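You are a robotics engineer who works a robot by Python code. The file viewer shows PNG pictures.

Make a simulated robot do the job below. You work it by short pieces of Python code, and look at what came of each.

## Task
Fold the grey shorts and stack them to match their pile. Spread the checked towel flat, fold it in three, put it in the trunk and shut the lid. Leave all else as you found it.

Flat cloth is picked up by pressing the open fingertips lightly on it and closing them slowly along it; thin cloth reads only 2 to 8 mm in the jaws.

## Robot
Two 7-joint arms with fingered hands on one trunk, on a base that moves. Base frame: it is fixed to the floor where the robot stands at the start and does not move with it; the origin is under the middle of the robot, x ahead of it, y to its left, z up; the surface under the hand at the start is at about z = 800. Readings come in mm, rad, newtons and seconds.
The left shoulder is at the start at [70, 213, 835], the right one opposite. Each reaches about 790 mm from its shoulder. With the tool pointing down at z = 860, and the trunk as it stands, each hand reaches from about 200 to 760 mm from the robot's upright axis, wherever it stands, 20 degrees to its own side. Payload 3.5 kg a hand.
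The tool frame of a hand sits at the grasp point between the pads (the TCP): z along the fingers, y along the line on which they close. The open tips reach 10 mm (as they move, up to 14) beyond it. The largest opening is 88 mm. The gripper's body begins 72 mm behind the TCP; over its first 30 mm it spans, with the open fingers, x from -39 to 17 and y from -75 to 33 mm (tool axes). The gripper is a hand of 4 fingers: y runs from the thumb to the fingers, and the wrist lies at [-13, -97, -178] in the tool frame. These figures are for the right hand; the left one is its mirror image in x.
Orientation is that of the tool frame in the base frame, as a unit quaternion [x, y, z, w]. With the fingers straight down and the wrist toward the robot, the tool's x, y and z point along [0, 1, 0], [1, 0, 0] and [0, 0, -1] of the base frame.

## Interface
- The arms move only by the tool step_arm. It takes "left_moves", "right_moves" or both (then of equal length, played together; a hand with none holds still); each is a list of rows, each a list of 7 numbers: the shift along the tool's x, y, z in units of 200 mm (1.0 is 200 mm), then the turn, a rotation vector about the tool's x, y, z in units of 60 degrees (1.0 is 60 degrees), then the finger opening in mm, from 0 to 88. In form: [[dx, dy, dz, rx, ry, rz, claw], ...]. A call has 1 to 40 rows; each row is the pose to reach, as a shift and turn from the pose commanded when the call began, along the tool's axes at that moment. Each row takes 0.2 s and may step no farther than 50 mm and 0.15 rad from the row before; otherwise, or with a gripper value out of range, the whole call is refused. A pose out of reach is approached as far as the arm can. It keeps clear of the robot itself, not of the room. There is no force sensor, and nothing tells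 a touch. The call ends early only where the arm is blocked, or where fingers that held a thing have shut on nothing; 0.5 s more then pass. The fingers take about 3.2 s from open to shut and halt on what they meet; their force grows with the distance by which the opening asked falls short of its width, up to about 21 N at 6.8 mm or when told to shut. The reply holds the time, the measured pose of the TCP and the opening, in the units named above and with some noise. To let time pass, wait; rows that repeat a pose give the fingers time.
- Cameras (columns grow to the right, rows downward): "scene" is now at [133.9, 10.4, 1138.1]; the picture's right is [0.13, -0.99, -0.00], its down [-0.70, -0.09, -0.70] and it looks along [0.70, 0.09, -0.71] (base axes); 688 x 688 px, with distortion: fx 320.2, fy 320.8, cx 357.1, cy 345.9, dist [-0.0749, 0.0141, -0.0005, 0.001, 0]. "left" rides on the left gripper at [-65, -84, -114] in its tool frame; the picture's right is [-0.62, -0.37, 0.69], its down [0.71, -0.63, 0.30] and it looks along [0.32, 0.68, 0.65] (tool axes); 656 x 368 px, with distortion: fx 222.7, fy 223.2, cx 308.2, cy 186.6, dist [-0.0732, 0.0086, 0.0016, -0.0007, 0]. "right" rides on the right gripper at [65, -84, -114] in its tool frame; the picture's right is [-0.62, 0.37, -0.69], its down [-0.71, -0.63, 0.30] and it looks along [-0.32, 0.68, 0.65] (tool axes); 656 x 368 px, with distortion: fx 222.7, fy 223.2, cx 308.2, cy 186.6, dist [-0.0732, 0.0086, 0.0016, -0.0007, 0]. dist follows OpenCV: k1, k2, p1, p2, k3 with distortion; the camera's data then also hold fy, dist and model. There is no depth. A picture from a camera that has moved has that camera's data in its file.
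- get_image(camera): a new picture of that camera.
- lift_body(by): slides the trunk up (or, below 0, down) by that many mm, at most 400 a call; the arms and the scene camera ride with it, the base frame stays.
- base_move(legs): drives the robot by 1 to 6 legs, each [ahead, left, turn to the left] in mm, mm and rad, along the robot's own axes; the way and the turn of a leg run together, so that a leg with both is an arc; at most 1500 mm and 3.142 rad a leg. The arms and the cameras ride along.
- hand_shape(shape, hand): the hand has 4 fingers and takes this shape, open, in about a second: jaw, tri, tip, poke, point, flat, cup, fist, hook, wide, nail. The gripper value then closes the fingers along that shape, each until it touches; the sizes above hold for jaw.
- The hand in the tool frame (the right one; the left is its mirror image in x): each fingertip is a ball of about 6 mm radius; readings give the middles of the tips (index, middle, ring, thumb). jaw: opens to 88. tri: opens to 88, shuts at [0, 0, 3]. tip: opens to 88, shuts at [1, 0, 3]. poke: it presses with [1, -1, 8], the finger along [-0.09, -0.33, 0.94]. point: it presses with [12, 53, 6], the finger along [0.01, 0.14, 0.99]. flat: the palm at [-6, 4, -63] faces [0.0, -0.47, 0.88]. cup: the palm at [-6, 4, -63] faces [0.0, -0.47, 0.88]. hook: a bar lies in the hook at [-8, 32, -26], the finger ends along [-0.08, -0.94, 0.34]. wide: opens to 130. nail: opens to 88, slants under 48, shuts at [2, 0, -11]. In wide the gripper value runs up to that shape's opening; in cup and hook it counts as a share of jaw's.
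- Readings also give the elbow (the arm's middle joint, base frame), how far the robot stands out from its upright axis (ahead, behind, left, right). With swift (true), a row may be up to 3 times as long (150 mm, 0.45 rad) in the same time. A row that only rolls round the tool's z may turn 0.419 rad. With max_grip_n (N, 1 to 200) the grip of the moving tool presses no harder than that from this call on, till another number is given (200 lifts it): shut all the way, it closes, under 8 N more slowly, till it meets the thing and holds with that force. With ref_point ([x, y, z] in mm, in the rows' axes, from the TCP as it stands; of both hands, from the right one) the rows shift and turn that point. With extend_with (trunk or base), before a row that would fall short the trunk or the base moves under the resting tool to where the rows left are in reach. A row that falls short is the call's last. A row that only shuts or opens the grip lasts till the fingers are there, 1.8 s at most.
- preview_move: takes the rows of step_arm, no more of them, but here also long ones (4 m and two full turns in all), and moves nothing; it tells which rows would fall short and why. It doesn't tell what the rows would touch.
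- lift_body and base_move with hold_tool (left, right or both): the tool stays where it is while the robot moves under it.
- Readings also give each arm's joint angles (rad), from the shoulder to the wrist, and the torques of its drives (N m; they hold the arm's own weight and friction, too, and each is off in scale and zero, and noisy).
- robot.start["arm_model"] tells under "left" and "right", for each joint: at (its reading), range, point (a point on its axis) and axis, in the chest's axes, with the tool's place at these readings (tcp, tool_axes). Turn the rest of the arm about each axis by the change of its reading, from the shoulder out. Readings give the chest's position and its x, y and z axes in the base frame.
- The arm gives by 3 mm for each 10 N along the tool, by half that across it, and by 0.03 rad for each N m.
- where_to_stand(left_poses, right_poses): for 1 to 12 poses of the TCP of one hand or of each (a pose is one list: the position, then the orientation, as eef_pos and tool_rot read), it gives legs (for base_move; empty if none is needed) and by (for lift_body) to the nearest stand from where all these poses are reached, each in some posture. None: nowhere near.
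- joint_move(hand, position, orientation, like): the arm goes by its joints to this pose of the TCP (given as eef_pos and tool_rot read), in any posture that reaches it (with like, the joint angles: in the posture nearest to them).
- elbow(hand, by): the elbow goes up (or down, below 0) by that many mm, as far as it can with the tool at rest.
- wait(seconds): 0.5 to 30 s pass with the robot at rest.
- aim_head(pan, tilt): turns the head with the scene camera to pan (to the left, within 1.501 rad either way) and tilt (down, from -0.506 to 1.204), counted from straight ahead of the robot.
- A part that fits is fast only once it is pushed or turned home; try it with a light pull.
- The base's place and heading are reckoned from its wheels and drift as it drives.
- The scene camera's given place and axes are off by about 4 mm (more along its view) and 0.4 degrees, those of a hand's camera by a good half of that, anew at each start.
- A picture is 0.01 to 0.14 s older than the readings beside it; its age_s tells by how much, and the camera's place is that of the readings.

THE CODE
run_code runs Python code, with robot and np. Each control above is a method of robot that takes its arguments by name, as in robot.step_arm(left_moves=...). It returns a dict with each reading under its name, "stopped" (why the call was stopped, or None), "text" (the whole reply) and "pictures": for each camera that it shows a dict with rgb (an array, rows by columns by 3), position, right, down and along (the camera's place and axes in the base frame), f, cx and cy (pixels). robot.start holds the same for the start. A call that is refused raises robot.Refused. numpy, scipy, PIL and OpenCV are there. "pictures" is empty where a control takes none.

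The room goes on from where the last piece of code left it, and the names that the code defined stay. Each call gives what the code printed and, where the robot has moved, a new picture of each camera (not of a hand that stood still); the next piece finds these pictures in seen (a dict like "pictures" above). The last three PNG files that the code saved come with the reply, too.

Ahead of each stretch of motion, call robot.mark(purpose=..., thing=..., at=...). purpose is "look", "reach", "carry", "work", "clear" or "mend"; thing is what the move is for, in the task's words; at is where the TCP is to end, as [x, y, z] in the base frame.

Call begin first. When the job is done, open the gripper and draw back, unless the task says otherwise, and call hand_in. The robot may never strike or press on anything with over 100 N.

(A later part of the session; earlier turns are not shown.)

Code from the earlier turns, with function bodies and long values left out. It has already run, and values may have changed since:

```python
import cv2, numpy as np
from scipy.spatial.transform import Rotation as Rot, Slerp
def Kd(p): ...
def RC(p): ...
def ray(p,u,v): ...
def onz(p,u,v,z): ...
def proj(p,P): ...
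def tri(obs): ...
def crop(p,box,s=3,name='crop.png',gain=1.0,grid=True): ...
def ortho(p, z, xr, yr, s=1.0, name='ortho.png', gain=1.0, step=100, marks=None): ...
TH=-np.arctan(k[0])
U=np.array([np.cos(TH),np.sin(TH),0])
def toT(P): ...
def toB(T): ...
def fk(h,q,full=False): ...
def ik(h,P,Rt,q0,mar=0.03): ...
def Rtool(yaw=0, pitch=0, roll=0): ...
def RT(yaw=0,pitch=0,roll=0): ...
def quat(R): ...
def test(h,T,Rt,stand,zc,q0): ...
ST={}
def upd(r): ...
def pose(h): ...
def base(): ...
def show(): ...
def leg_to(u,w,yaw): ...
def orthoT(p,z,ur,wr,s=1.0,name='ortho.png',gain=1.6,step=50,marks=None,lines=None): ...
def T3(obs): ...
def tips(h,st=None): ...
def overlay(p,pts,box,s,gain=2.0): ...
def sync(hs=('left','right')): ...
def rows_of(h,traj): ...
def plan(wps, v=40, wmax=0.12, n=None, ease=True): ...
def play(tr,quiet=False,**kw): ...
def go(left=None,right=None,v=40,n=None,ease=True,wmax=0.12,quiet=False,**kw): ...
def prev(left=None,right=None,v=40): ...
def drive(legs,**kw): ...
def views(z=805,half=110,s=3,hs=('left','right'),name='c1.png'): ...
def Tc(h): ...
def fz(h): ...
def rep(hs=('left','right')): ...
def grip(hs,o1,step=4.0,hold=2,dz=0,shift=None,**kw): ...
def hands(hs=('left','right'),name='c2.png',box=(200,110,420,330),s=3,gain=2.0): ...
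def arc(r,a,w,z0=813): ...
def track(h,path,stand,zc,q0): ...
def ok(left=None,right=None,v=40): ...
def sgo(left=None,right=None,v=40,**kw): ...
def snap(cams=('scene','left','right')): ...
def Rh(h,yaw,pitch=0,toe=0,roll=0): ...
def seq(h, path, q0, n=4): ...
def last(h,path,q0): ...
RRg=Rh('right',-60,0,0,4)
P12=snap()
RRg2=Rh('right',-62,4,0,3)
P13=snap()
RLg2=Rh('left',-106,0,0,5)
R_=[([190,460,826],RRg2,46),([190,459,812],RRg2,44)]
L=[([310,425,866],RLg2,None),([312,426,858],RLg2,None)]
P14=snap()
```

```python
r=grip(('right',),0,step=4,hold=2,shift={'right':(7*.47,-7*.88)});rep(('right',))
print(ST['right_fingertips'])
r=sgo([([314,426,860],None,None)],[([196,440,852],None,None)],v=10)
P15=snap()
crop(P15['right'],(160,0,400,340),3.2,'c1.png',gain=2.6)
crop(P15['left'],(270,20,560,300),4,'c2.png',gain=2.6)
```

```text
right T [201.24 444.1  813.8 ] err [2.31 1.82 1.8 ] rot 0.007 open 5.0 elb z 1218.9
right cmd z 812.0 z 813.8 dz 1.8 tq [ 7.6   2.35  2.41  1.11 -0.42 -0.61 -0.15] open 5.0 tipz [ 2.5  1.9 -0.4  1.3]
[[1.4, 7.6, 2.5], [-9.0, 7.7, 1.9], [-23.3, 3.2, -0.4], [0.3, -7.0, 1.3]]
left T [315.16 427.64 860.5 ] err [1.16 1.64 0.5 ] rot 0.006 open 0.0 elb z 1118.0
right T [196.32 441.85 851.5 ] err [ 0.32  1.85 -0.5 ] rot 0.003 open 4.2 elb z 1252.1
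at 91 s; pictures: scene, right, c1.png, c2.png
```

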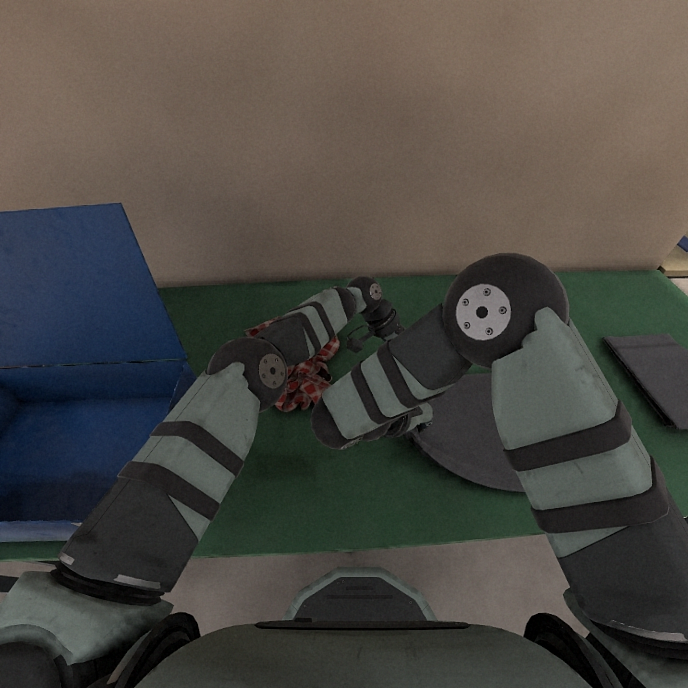

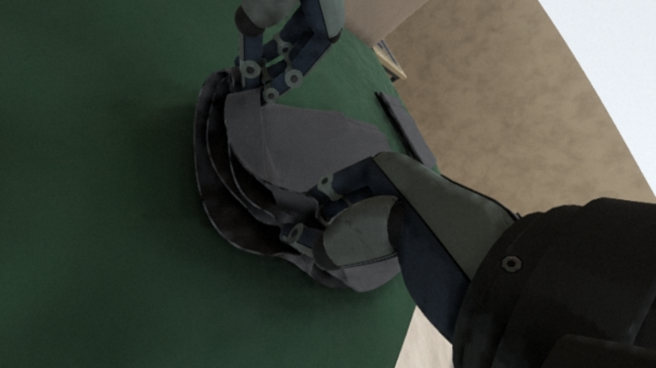

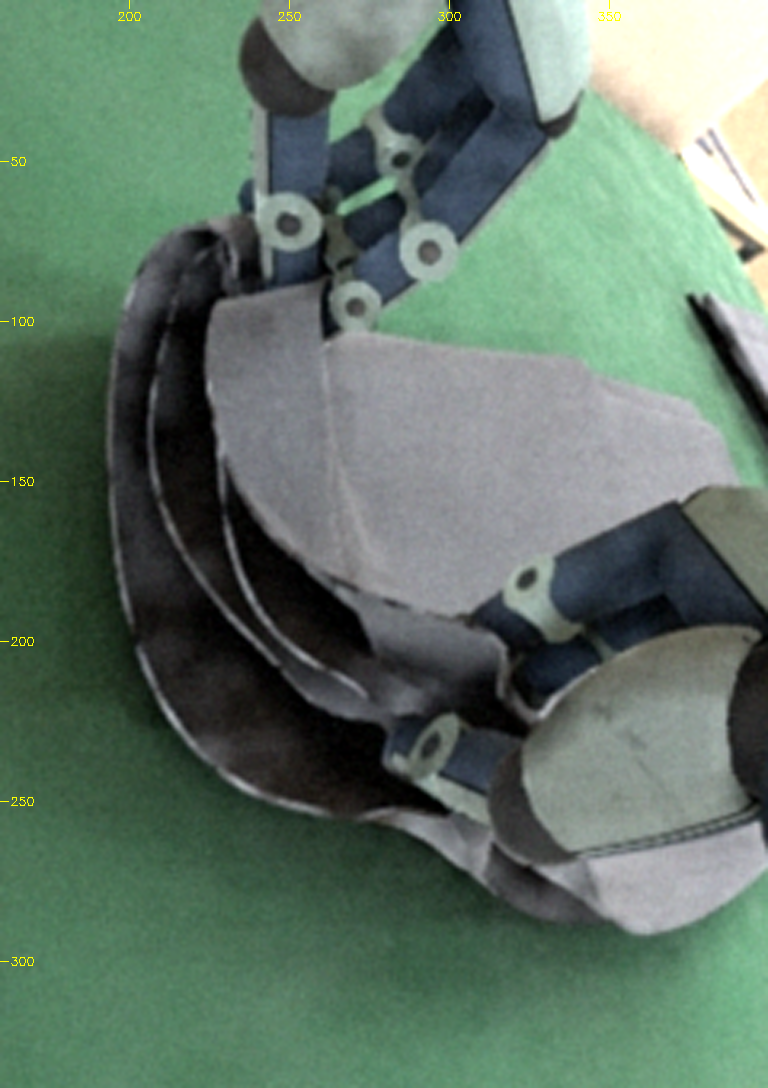

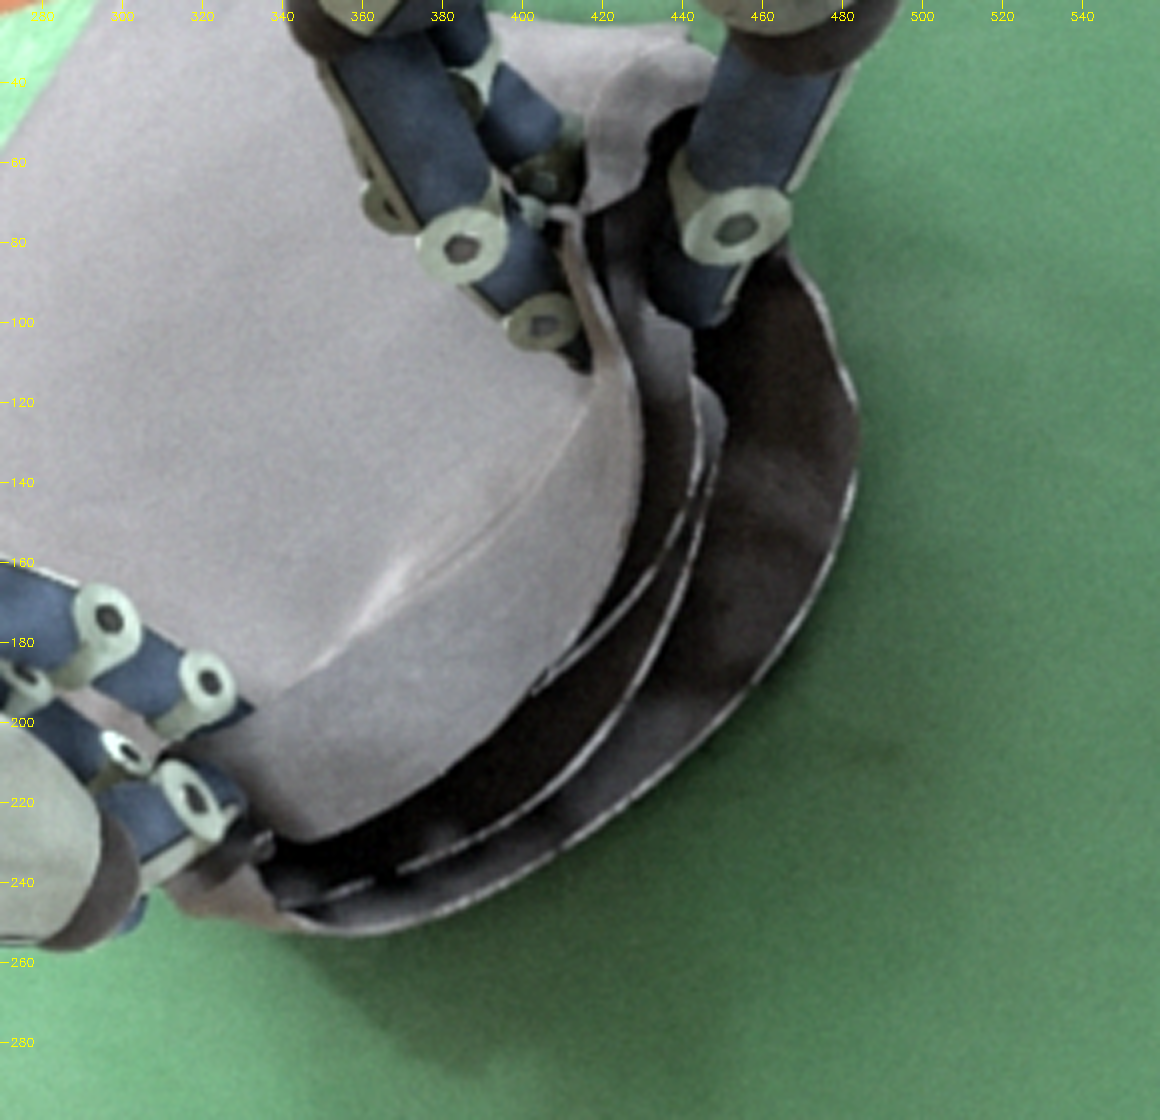

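```python
print(ST['left_fingertips'])
robot.mark(purpose='mend',thing='grey shorts',at=toB([320,455,828]).tolist())
RLg3=Rh('left',-102,10,0,5)
r=sgo([([318,428,846],None,0),([322,462,836],RLg3,56)],None,v=10)
P16=snap()
crop(P16['right'],(140,0,400,300),3.4,'c1.png',gain=2.6)
crop(P16['left'],(240,20,560,340),3.5,'c2.png',gain=2.6)
```

```text
[[-13.6, 7.1, 3.8], [8.8, 6.1, 3.1], [22.5, 1.4, -0.5], [-2.8, 2.1, -0.9]]
PREVIEW 14 rows: left hand would fall short: row 1, 2, 3, 4, 5, 6 (row 1: the arm would meet the other arm; short by 4.0 mm and 0.0 rad; another posture of the arm reaches the last pose; with extend_with the robot looks for a place from which the rows are in reach)
left fingertips at the last pose, as now bent (base frame): [[816.0, 171.0, 835.0], [835.0, 161.0, 834.0], [850.0, 157.0, 835.0], [828.0, 170.0, 838.0]]
Traceback (most recent call last):
  File "code49", line 5, in <module>
    r=sgo([([318,428,846],None,0),([322,462,836],RLg3,56)],None,v=10)
  File "code23", line 13, in sgo
    raise RuntimeError('not in reach')
RuntimeError: not in reach
at 91 s; pictures: scene
```

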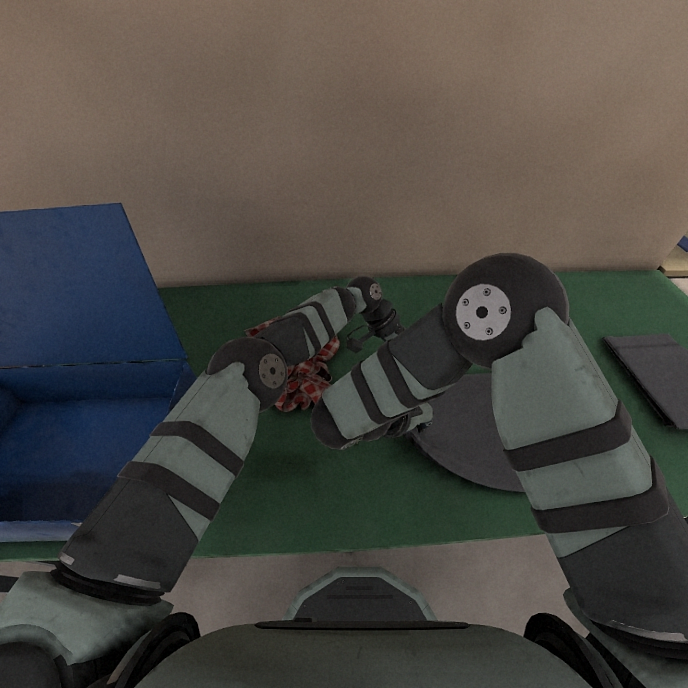

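```python
RRg3=Rh('right',-52,4,0,7)
r=sgo([([319,428,850],None,0),([323,462,836],RLg3,56)],[([194,440,852],RRg3,None),([194,440,852],RRg3,None)],v=10)
P16=snap()
crop(P16['right'],(140,0,400,300),3.4,'c1.png',gain=2.6)
crop(P16['left'],(240,20,560,340),3.5,'c2.png',gain=2.6)
```

```text
left T [324.23 463.88 837.3 ] err [1.23 1.88 1.3 ] rot 0.006 open 52.9 elb z 1103.0
right T [193.87 442.07 851.4 ] err [-0.13  2.07 -0.6 ] rot 0.006 open 3.9 elb z 1260.8
at 94 s; pictures: scene, right, left, c1.png, c2.png
```

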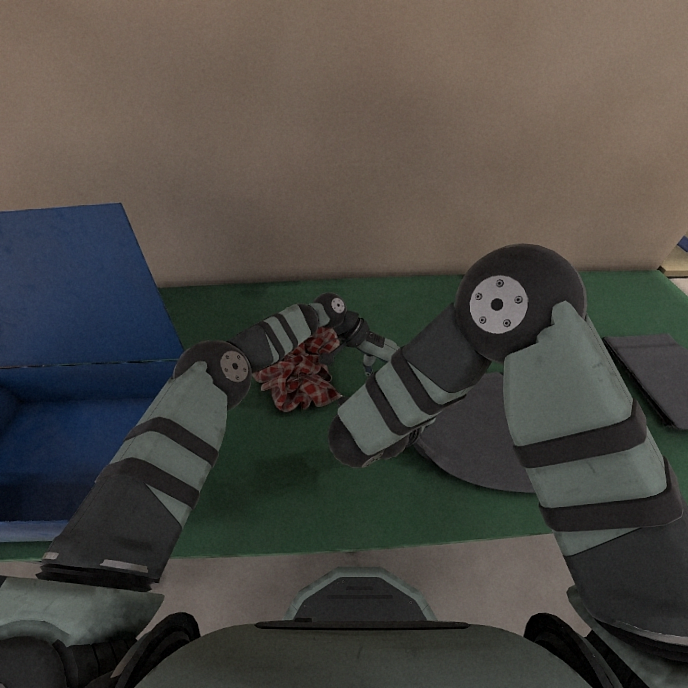

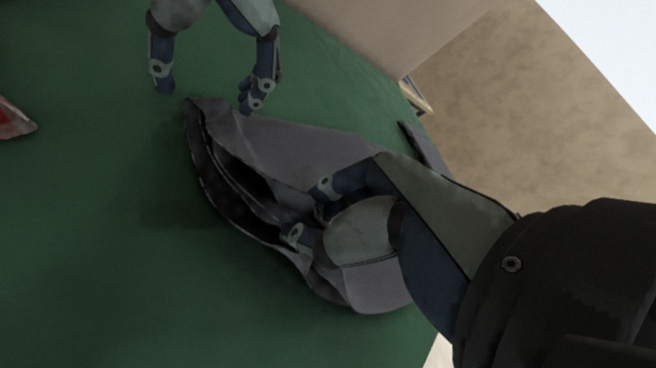

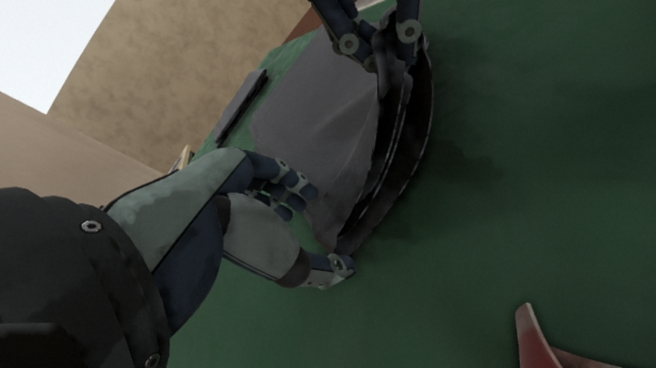

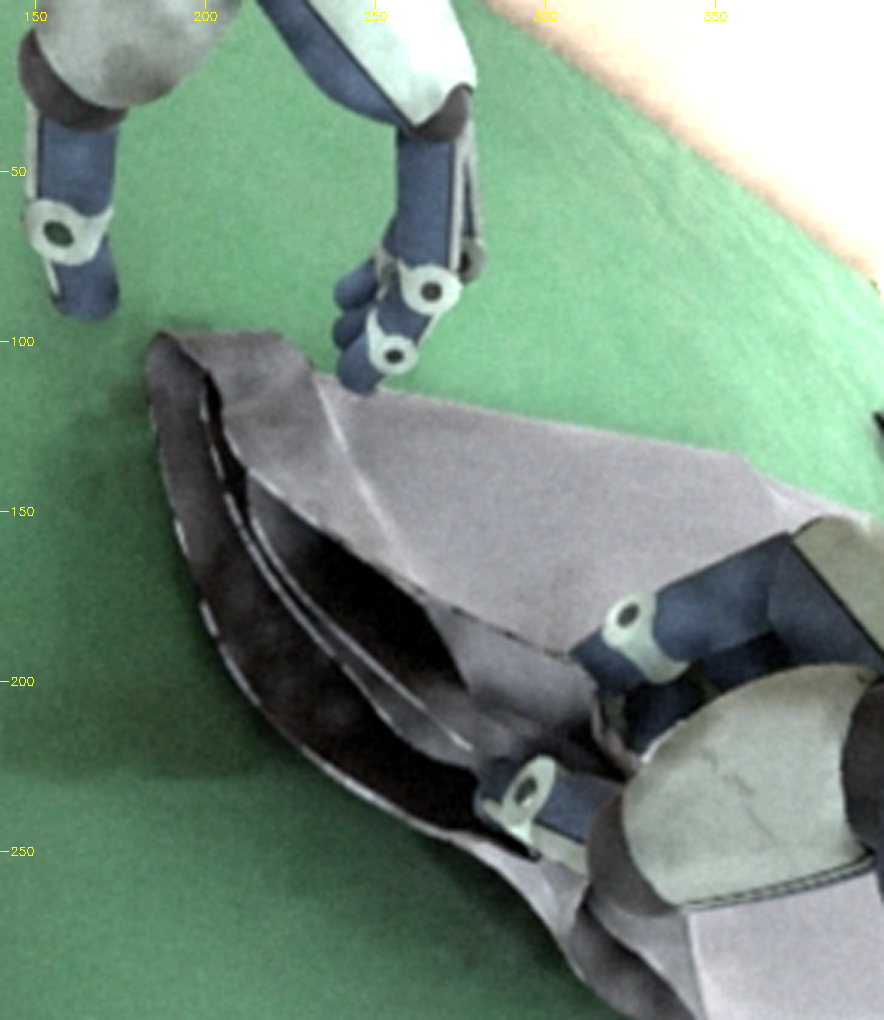

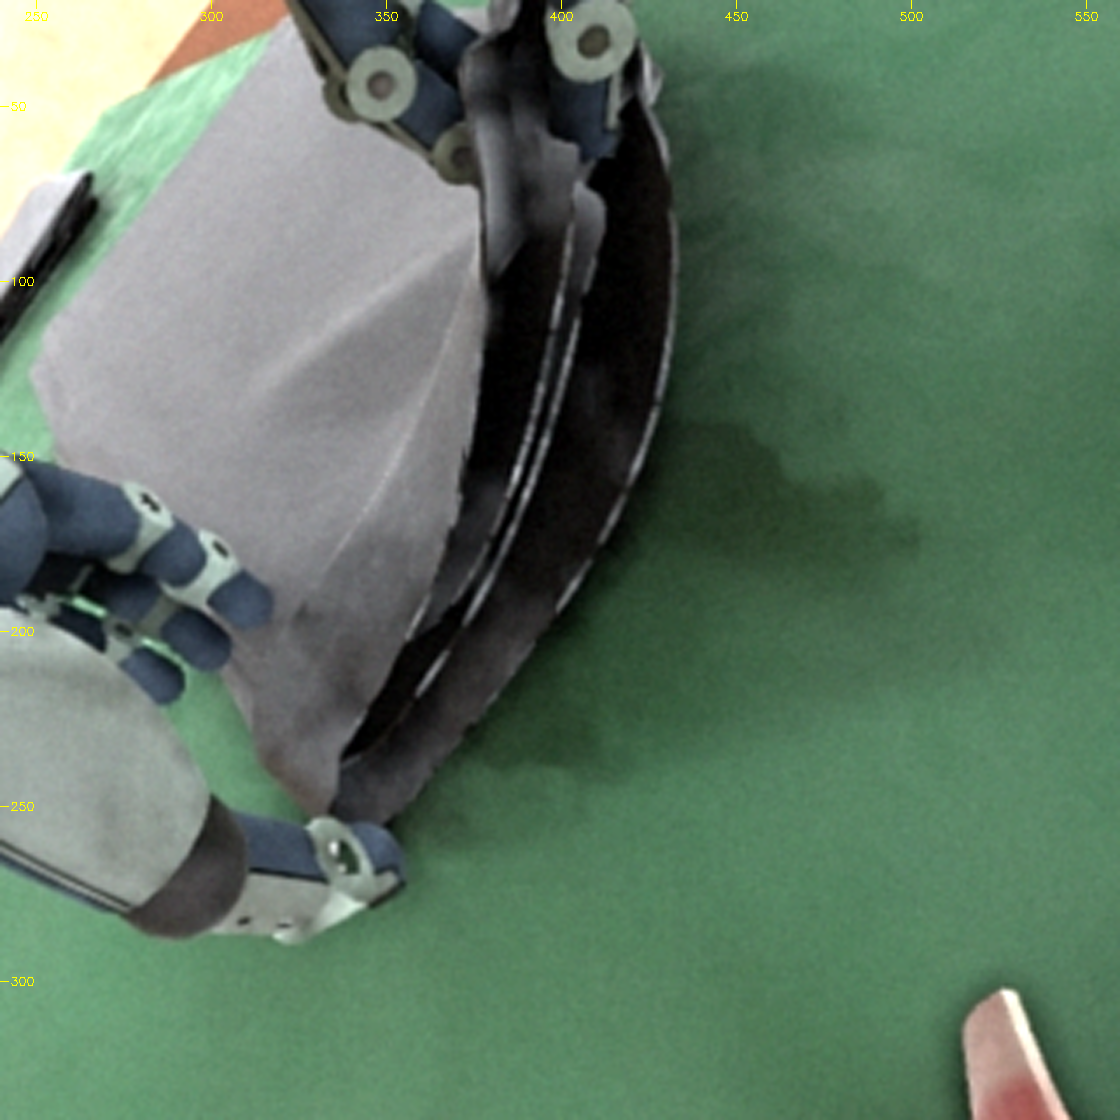

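```python
print('fold corner',T3([(P16['right'],187,98),(P16['left'],333,254)]))
for z in(804,812,820):
    print(z,'bottom',[toT(onz(P16['left'],*uv,z)).round() for uv in[(352,253),(375,226),(400,192)]],'second',[toT(onz(P16['left'],*uv,z)).round() for uv in[(338,238),(360,217)]],'fold',[toT(onz(P16['left'],*uv,z)).round() for uv in[(314,238),(303,213)]])
    print(z,'R bottom',[toT(onz(P16['right'],*uv,z)).round() for uv in[(183,110),(188,140),(200,180)]],'second',[toT(onz(P16['right'],*uv,z)).round() for uv in[(200,112),(207,147)]])
print([toT(t).round() for t in tips('left')])
```

```text
fold corner (array([332.5 , 475.  , 817.44]), [4.5, 4.5])
804 bottom [array([328., 471., 804.]), array([301., 472., 804.]), array([270., 470., 804.])] second [array([328., 451., 804.]), array([303., 455., 804.])] fold [array([345., 429., 804.]), array([340., 392., 804.])]
804 R bottom [array([326., 479., 804.]), array([294., 480., 804.]), array([257., 478., 804.])] second [array([327., 464., 804.]), array([289., 466., 804.])]
812 bottom [array([326., 478., 812.]), array([301., 478., 812.]), array([272., 477., 812.])] second [array([326., 459., 812.]), array([303., 463., 812.])] fold [array([342., 438., 812.]), array([337., 403., 812.])]
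812 R bottom [array([319., 482., 812.]), array([289., 484., 812.]), array([253., 482., 812.])] second [array([319., 468., 812.]), array([283., 470., 812.])]
820 bottom [array([323., 484., 820.]), array([300., 484., 820.]), array([273., 483., 820.])] second [array([324., 466., 820.]), array([302., 470., 820.])] fold [array([339., 446., 820.]), array([334., 414., 820.])]
820 R bottom [array([311., 486., 820.]), array([283., 487., 820.]), array([249., 485., 820.])] second [array([312., 472., 820.]), array([278., 474., 820.])]
[array([312., 433., 840.]), array([327., 430., 840.]), array([339., 426., 841.]), array([331., 496., 829.])]
at 94 s; pictures: none, as the robot has not moved
```

```python
r=sgo([([316,461,828],None,52),([315,460,819.5],None,50)],None,v=8);rep(('left',))
r=grip(('left',),16,step=4,hold=0,dz=-3,shift={'left':(-17*.21,-17*.98)});rep(('left',))
P17=snap()
crop(P17['right'],(140,0,400,300),3.4,'c1.png',gain=2.6)
crop(P17['left'],(240,20,560,340),3.5,'c2.png',gain=2.6)
```

```text
left T [315.96 462.23 819.5 ] err [0.96 2.23 0.  ] rot 0.006 open 49.8 elb z 1098.2
left cmd z 819.5 z 819.5 dz 0.0 tq [16.38 -0.35  2.69 -4.1  -0.83  0.15  0.05] open 49.8 tipz [ 3.3  3.3 -0.5  3. ]
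left T [312.35 445.45 818.6 ] err [0.92 2.11 2.1 ] rot 0.006 open 13.4 elb z 1092.0
left cmd z 816.5 z 818.6 dz 2.1 tq [15.6   0.01  1.97 -3.41 -0.56  0.35 -0.04] open 13.4 tipz [ 2.2  1.8  0.9 -1.8]
at 98 s; pictures: scene, left, c1.png, c2.png
```

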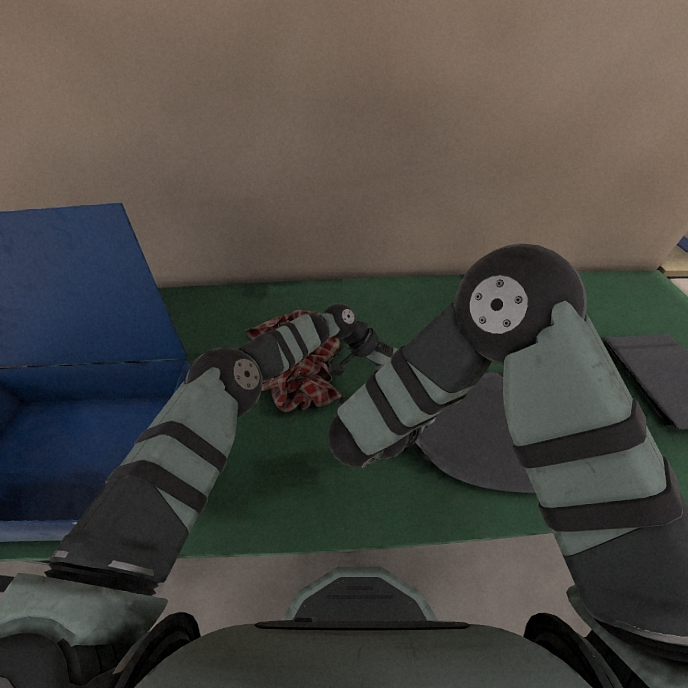

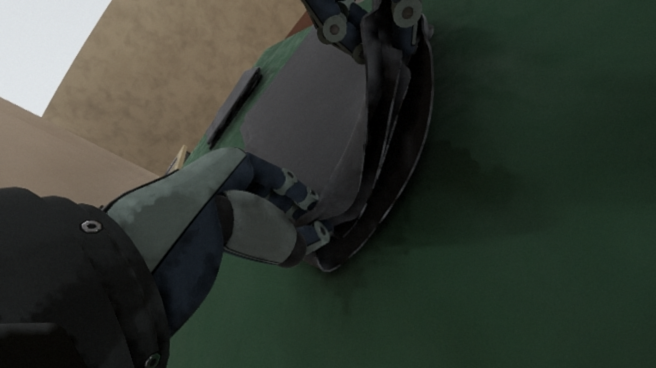

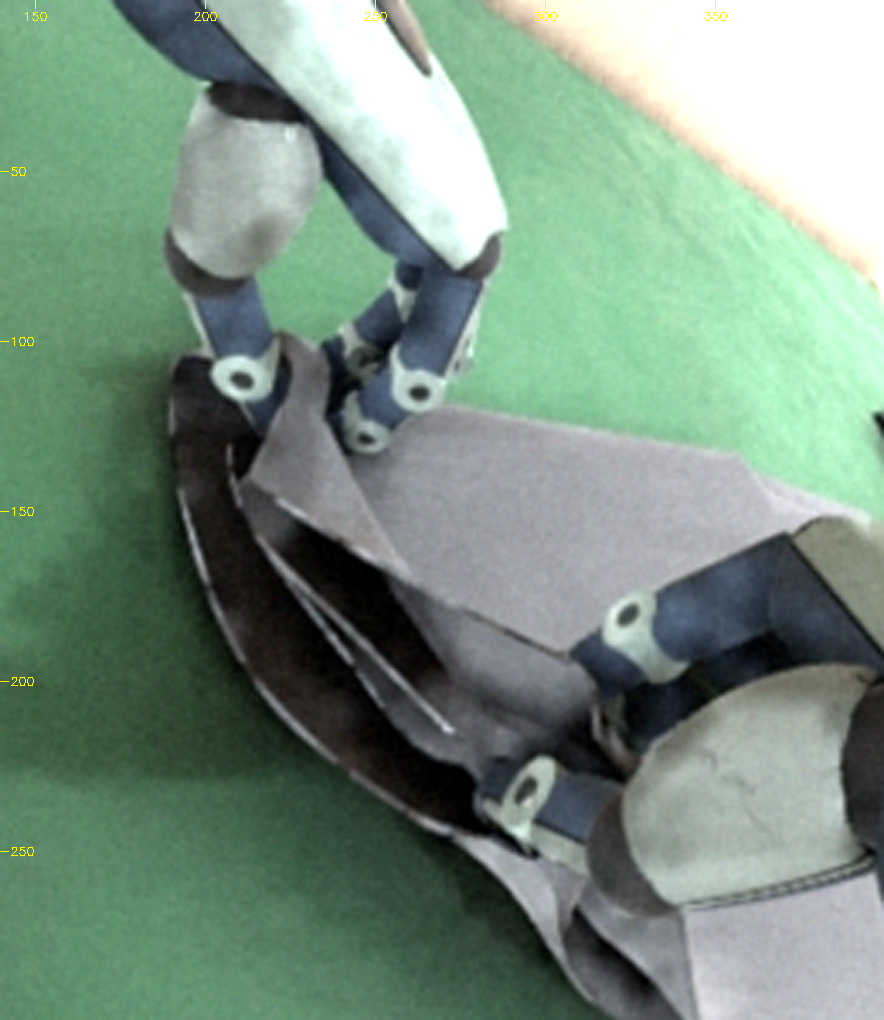

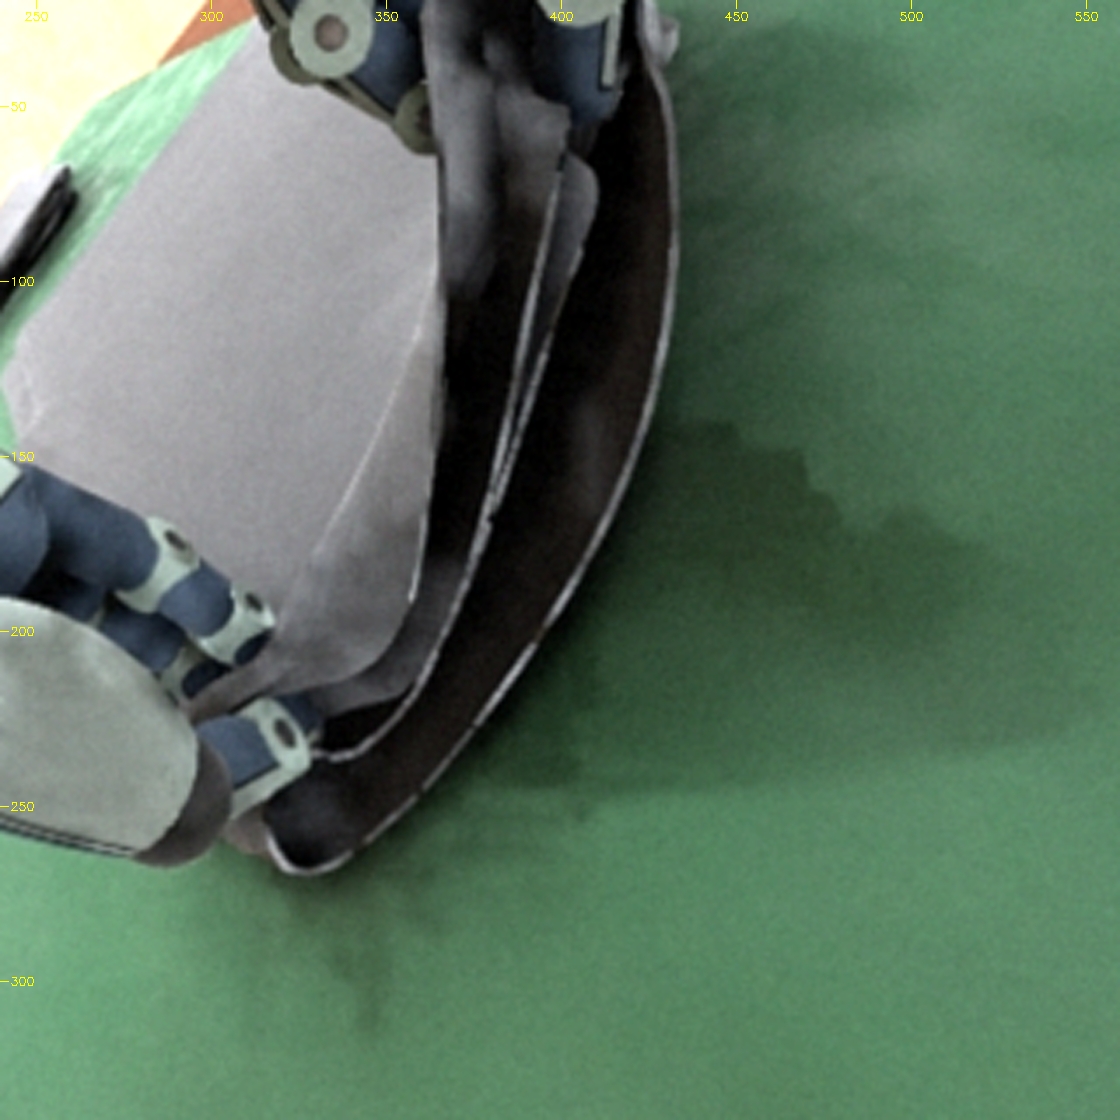

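```python
r=grip(('left',),0,step=4,hold=2,dz=0,shift={'left':(-6*.21,-6*.98)});rep(('left',));print(ST['left_fingertips'])
R0h={'left':Rh('left',-104,8,0,5),'right':RRg3}
def pair(C,psi,phi,d=119,dz=0):
    Rz=Rot.from_euler('z',psi,degrees=True).as_matrix();Rp=Rot.from_rotvec(-U*np.radians(phi)).as_matrix()
    a=np.array([np.cos(np.radians(psi)),np.sin(np.radians(psi)),0]);C=np.array(C,float)
    return {'left':(C+a*d/2+[0,0,dz/2],Rz@Rp@R0h['left'],None),'right':(C-a*d/2-[0,0,dz/2],Rz@Rp@R0h['right'],None)}
def pairs(l): 
    p=[pair(*x) for x in l];return [x['left'] for x in p],[x['right'] for x in p]
b=base();stn=(*toT([b[0],b[1],0])[:2],np.degrees(b[2]-TH));sp=(-290,-215,0)
path=[(([252,438,870],0,0),stn,1124),(([255,415,960],3,3),stn,1124),(([265,395,1080],18,15),stn,1124),(([280,400,1180],45,35),stn,1124),(([300,440,1245],85,50),stn,1124),(([300,440,1320],90,50),stn,1200),
 (([380,-215,1320],90,50),sp,1200),(([270,-215,1180],90,30),sp,1200),(([165,-215,1085],90,15),sp,1200),(([280,-215,970],90,5),sp,1200),(([395,-215,845],90,0),sp,1200)]
for h in('left','right'):
    for x in seq(h,[(*pair(*p)[h][:2],s,z) for p,s,z in path],ST[h+'_joint angles']):print(h[0],x)
```

```text
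left T [311.79 439.21 818.  ] err [1.62 1.75 1.5 ] rot 0.006 open 3.9 elb z 1090.1
left cmd z 816.5 z 818.0 dz 1.5 tq [15.27 -0.17  1.59 -3.06 -0.56  0.3   0.  ] open 3.9 tipz [3.1 2.1 0.1 0. ]
[[-10.1, 5.9, 3.1], [8.9, 7.9, 2.1], [24.1, 3.8, 0.1], [-1.7, -4.3, 0.0]]
l [312. 438. 870.] err 0.0 q [ 1.63 -0.13  0.69  0.62 -0.22 -1.1  -1.34] el [ 131.  698. 1119.] m 0.28
l [314. 418. 960.] err 0.0 q [ 1.8  -0.09  0.81  0.73 -0.16 -1.08 -1.26] el [ 129.  706. 1172.] m 0.31
l [ 322.  413. 1080.] err 0.0 q [ 2.05  0.13  0.94  1.1  -0.13 -0.74 -1.1 ] el [ 113.  768. 1245.] m 0.53
l [ 322.  442. 1180.] err 0.0 q [ 2.3   0.4   0.99  1.67 -0.04  0.03 -0.98] el [  66.  849. 1301.] m 0.66
l [ 305.  499. 1245.] err 0.0 q [ 2.62  0.21  1.11  1.97  0.87  0.76 -0.18] el [   0.  797. 1374.] m 0.34
l [ 300.  500. 1320.] err 0.0 q [2.64 0.11 1.14 1.94 1.08 0.73 0.01] el [  -5.  767. 1455.] m 0.32
l [ 380. -156. 1320.] err 0.0 q [ 2.49  0.35  0.79  1.65  0.26  0.61 -0.7 ] el [ -33.   81. 1414.] m 0.48
l [ 270. -156. 1180.] err 0.0 q [ 2.54  0.41  0.82  2.11  0.6   0.65 -0.3 ] el [ -47.   95. 1419.] m 0.40
l [ 165. -156. 1085.] err 0.0 q [2.24 0.48 1.2  2.42 1.17 0.67 0.09] el [  -2.  112. 1363.] m 0.09
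l [ 280. -156.  970.] err 0.0 q [ 1.76  0.55  1.22  1.82  0.72  0.59 -0.7 ] el [  41.  129. 1240.] m 0.69
l [ 395. -156.  845.] err 0.0 q [ 1.44  0.2   1.11  0.9   0.4   0.16 -1.  ] el [  69.   31. 1151.] m 0.60
r [192. 438. 870.] err 0.0 q [ 2.19 -0.2   0.8   2.09  1.22  0.06  1.4 ] el [  67.  409. 1275.] m 0.20
r [196. 412. 960.] err 0.0 q [ 2.5  -0.08  0.83  2.19  1.17 -0.08  1.21] el [  12.  377. 1347.] m 0.30
r [ 208.  377. 1080.] err 0.0 q [ 2.78  0.12  0.87  2.22  1.24 -0.1   0.67] el [ -60.  324. 1395.] m 0.18
r [ 238.  358. 1180.] err 0.0 q [ 2.83  0.48  1.01  2.25  1.29  0.26 -0.04] el [ -89.  223. 1380.] m 0.14
r [ 295.  381. 1245.] err 0.0 q [ 2.54  1.02  1.19  2.06  0.58  0.23 -1.28] el [ -83.  101. 1265.] m 0.43
r [ 300.  380. 1320.] err 0.0 q [ 2.5   1.05  1.18  2.01  0.49  0.13 -1.38] el [ -82.   96. 1331.] m 0.47
r [ 380. -274. 1320.] err 0.0 q [ 2.27  0.55  1.19  1.48  0.35  0.17 -1.36] el [ -11. -558. 1363.] m 0.70
r [ 270. -274. 1180.] err 0.0 q [ 2.27  0.71  1.15  1.98  0.57  0.27 -1.05] el [ -30. -600. 1348.] m 0.54
r [ 165. -274. 1085.] err 0.0 q [ 2.12  0.81  1.28  2.31  0.79  0.35 -0.8 ] el [ -26. -621. 1310.] m 0.21
r [ 280. -274.  970.] err 0.0 q [ 1.78  0.6   1.17  1.67  0.53  0.11 -1.15] el [  33. -573. 1244.] m 0.84
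r [ 395. -274.  845.] err 0.0 q [ 1.39  0.04  0.95  0.41  0.28 -0.53 -1.24] el [  66. -417. 1130.] m 0.37
at 100 s; pictures: scene, left
```

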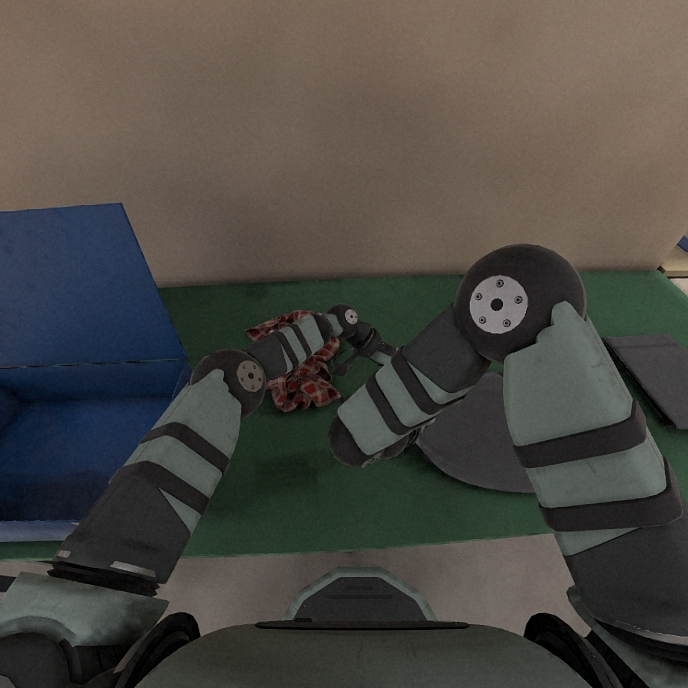

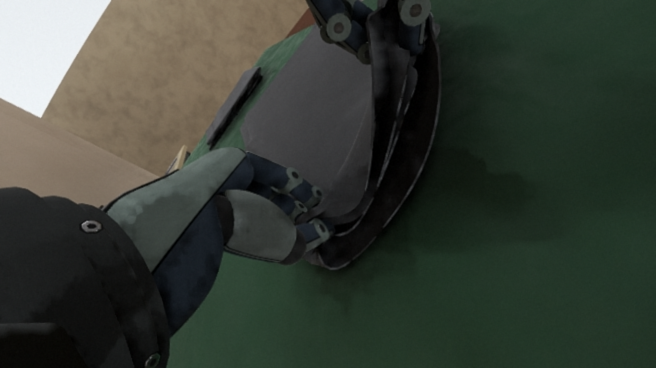

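```python
robot.mark(purpose='carry',thing='grey shorts',at=toB([380,-215,1320]).tolist())
L,R_=pairs([([253,436,868],0,0),([255,415,960],3,3),([265,395,1080],18,15)])
r=sgo(L,R_,v=26)
print(ST['left_fingertips'],ST['right_fingertips'])
P18=snap()
crop(P18['right'],(100,0,420,368),2.8,'c1.png',gain=2.4)
crop(P18['left'],(240,0,600,340),3,'c2.png',gain=2.4)
```

```text
left T [ 321.87  416.31 1081.2 ] err [0.28 2.93 1.2 ] rot 0.006 open 2.2 elb z 1260.0
right T [ 208.87  378.77 1079.6 ] err [ 0.46  2.15 -0.4 ] rot 0.005 open 3.4 elb z 1398.0
[[-10.1, 5.9, 3.1], [8.8, 8.5, 3.3], [23.8, 1.6, -0.9], [-0.3, -2.5, 0.4]] [[5.2, 8.7, 4.3], [-8.9, 6.9, 2.4], [-22.6, 3.1, 0.7], [2.2, -6.3, 0.2]]
at 103 s; pictures: scene, right, left, c1.png, c2.png
```

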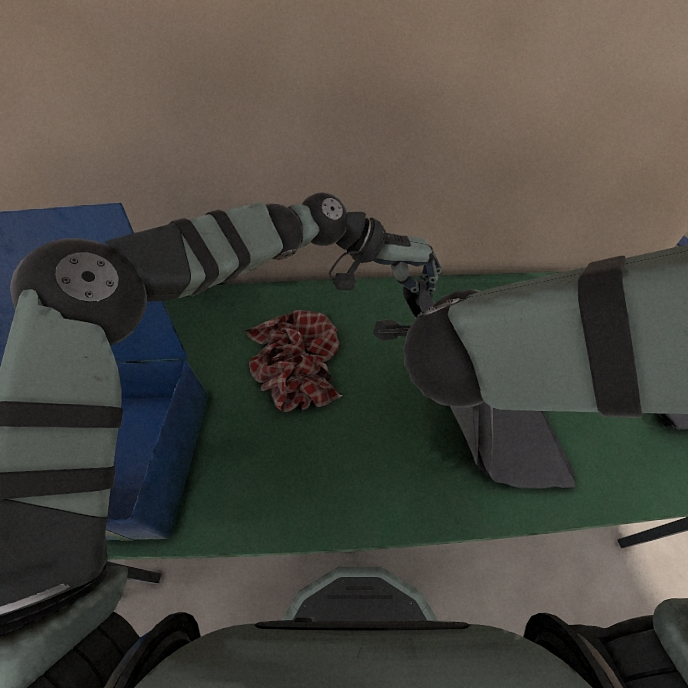

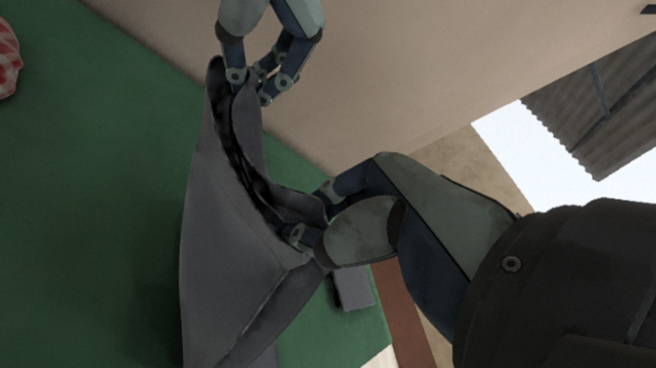

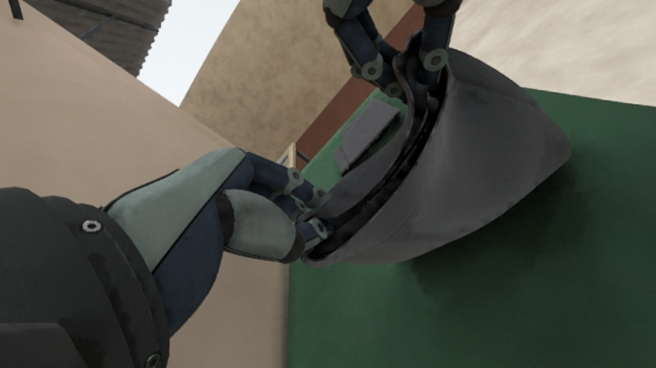

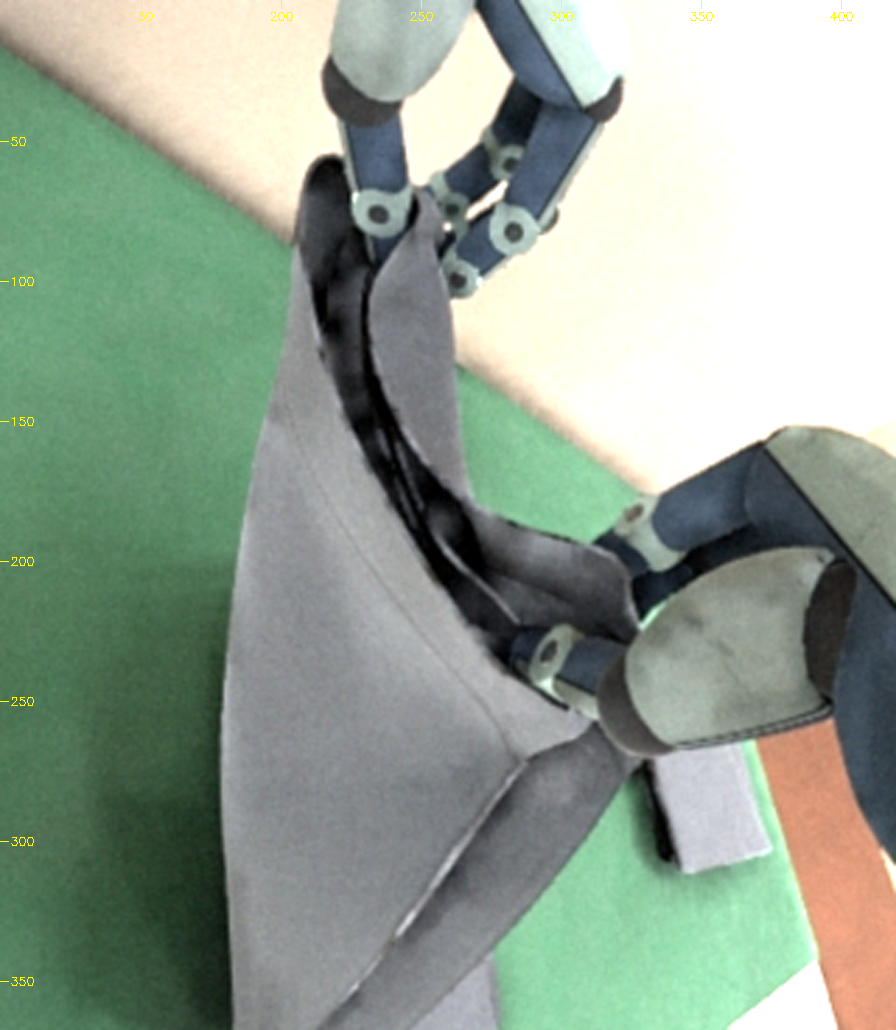

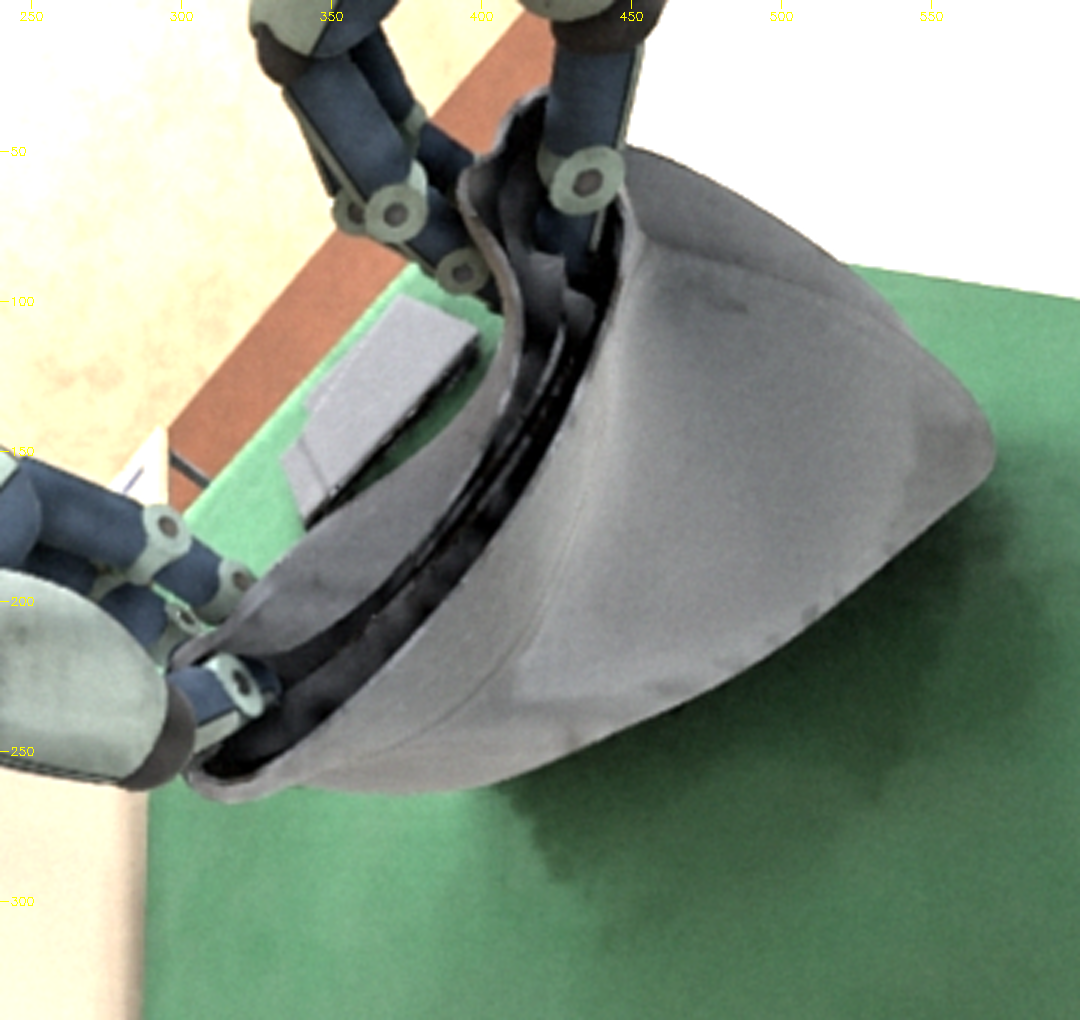

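```python
def lift(by,**kw):
    r=upd(robot.lift_body(by=by,**kw));sync();return r
lift(85)
L,R_=pairs([([278,395,1245],38,28),([295,420,1305],65,38),([310,445,1325],90,42)])
r=sgo(L,R_,v=26,wmax=0.1)
show()
P19=snap()
crop(P19['scene'],(300,120,600,480),3,'c1.png',gain=2.2)
```

```text
left T [ 309.35  503.37 1325.9 ] err [-0.65 -1.13  0.9 ] rot 0.003 open 2.0 elb z 1477.0
right T [ 308.81  384.75 1326.9 ] err [-1.19 -0.75  1.9 ] rot 0.007 open 2.5 elb z 1359.9
t 108.6 base T [-236.76  559.23] yaw -3.1 chest z 1208.1
  left [ 309.35  503.37 1325.9 ] open 2.0 elbow [ -25.74  771.35 1477.  ] q [ 2.75  0.13  1.04  1.92  0.92  0.51 -0.02]
  right [ 308.81  384.75 1326.9 ] open 2.5 elbow [ -69.03  108.55 1359.9 ] q [ 2.54  0.96  1.19  1.93  0.59  0.01 -1.26]
at 109 s; pictures: scene, right, left, c1.png
```

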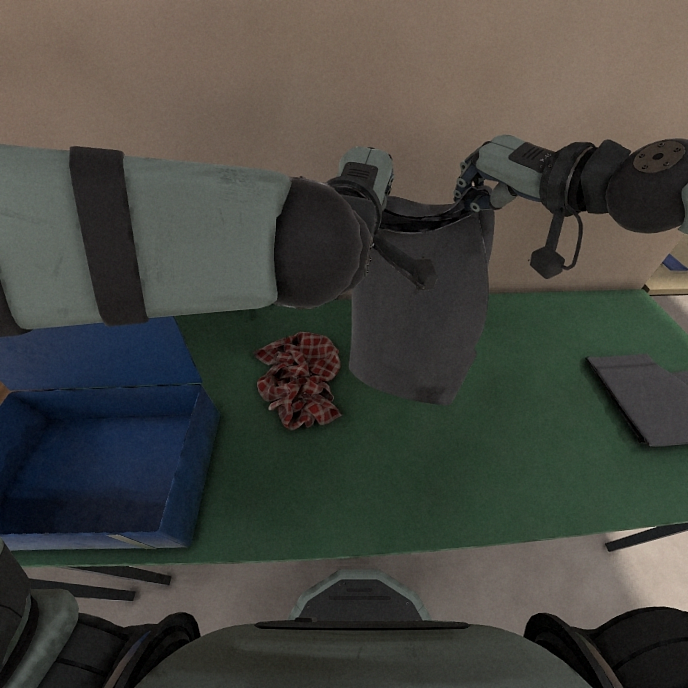

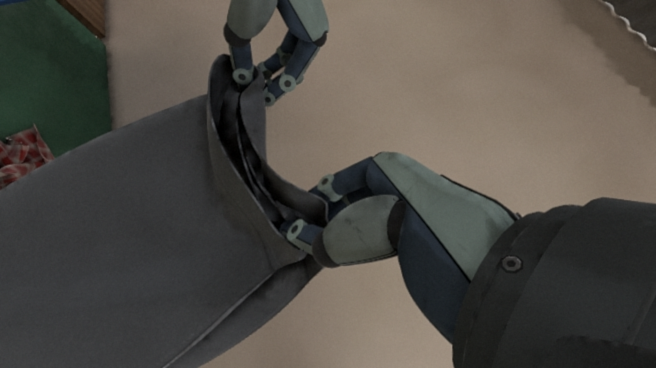

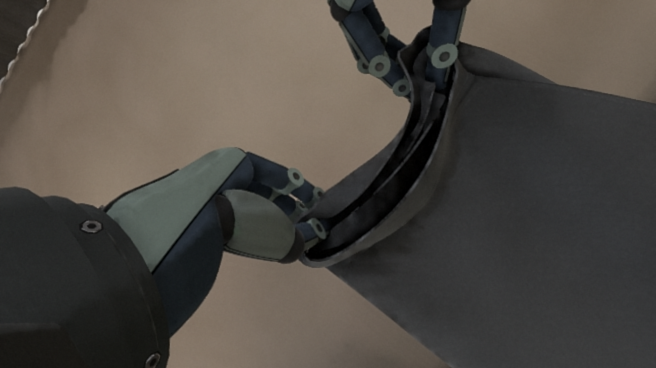

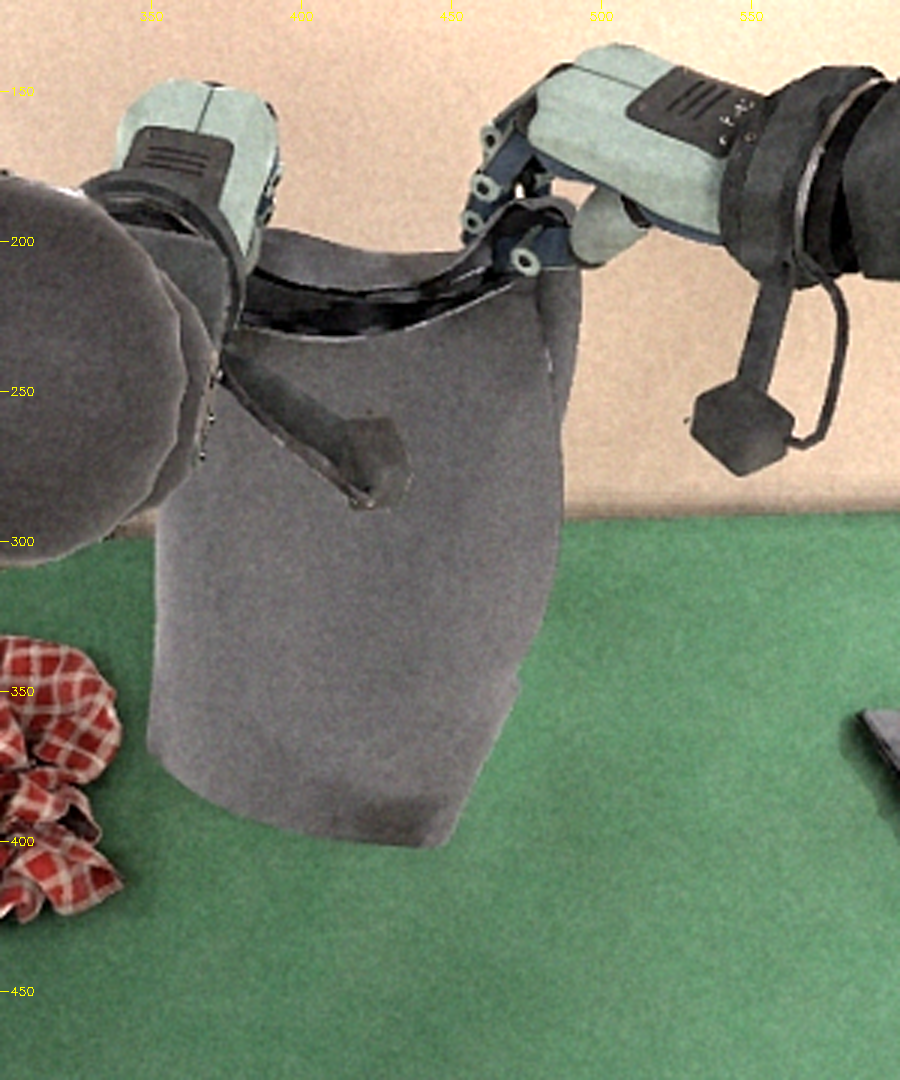

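```python
print([toT(onz(P19['scene'],*uv,868)).round() for uv in[(349,369),(380,391),(420,401),(449,400),(472,348)]])
r=drive([leg_to(-285,-125,0)])
P20=snap()
crop(P20['scene'],(280,150,600,520),3,'c1.png',gain=2.2)
PILE=[(418,-130),(419,-318),(385,-320),(161,-418),(153,-137)]
orthoT(P20['scene'],827,(50,560),(-520,20),2,'o1.png',gain=2,lines=[PILE])
```

```text
[array([383., 544., 868.]), array([314., 473., 868.]), array([282., 383., 868.]), array([280., 315., 868.]), array([434., 215., 868.])]
t 116.5 base T [-278.06 -117.09] yaw 0.4 chest z 1208.1
  left [ 268.22 -140.32 1325.9 ] open 2.0 elbow [ -81.81  107.71 1475.9 ] q [ 2.75  0.12  1.04  1.91  0.92  0.5  -0.02]
  right [ 274.22 -258.08 1326.2 ] open 2.5 elbow [ -87.53 -555.25 1360.1 ] q [ 2.54  0.96  1.19  1.93  0.59  0.01 -1.26]
at 117 s; pictures: scene, right, left, c1.png, o1.png
```

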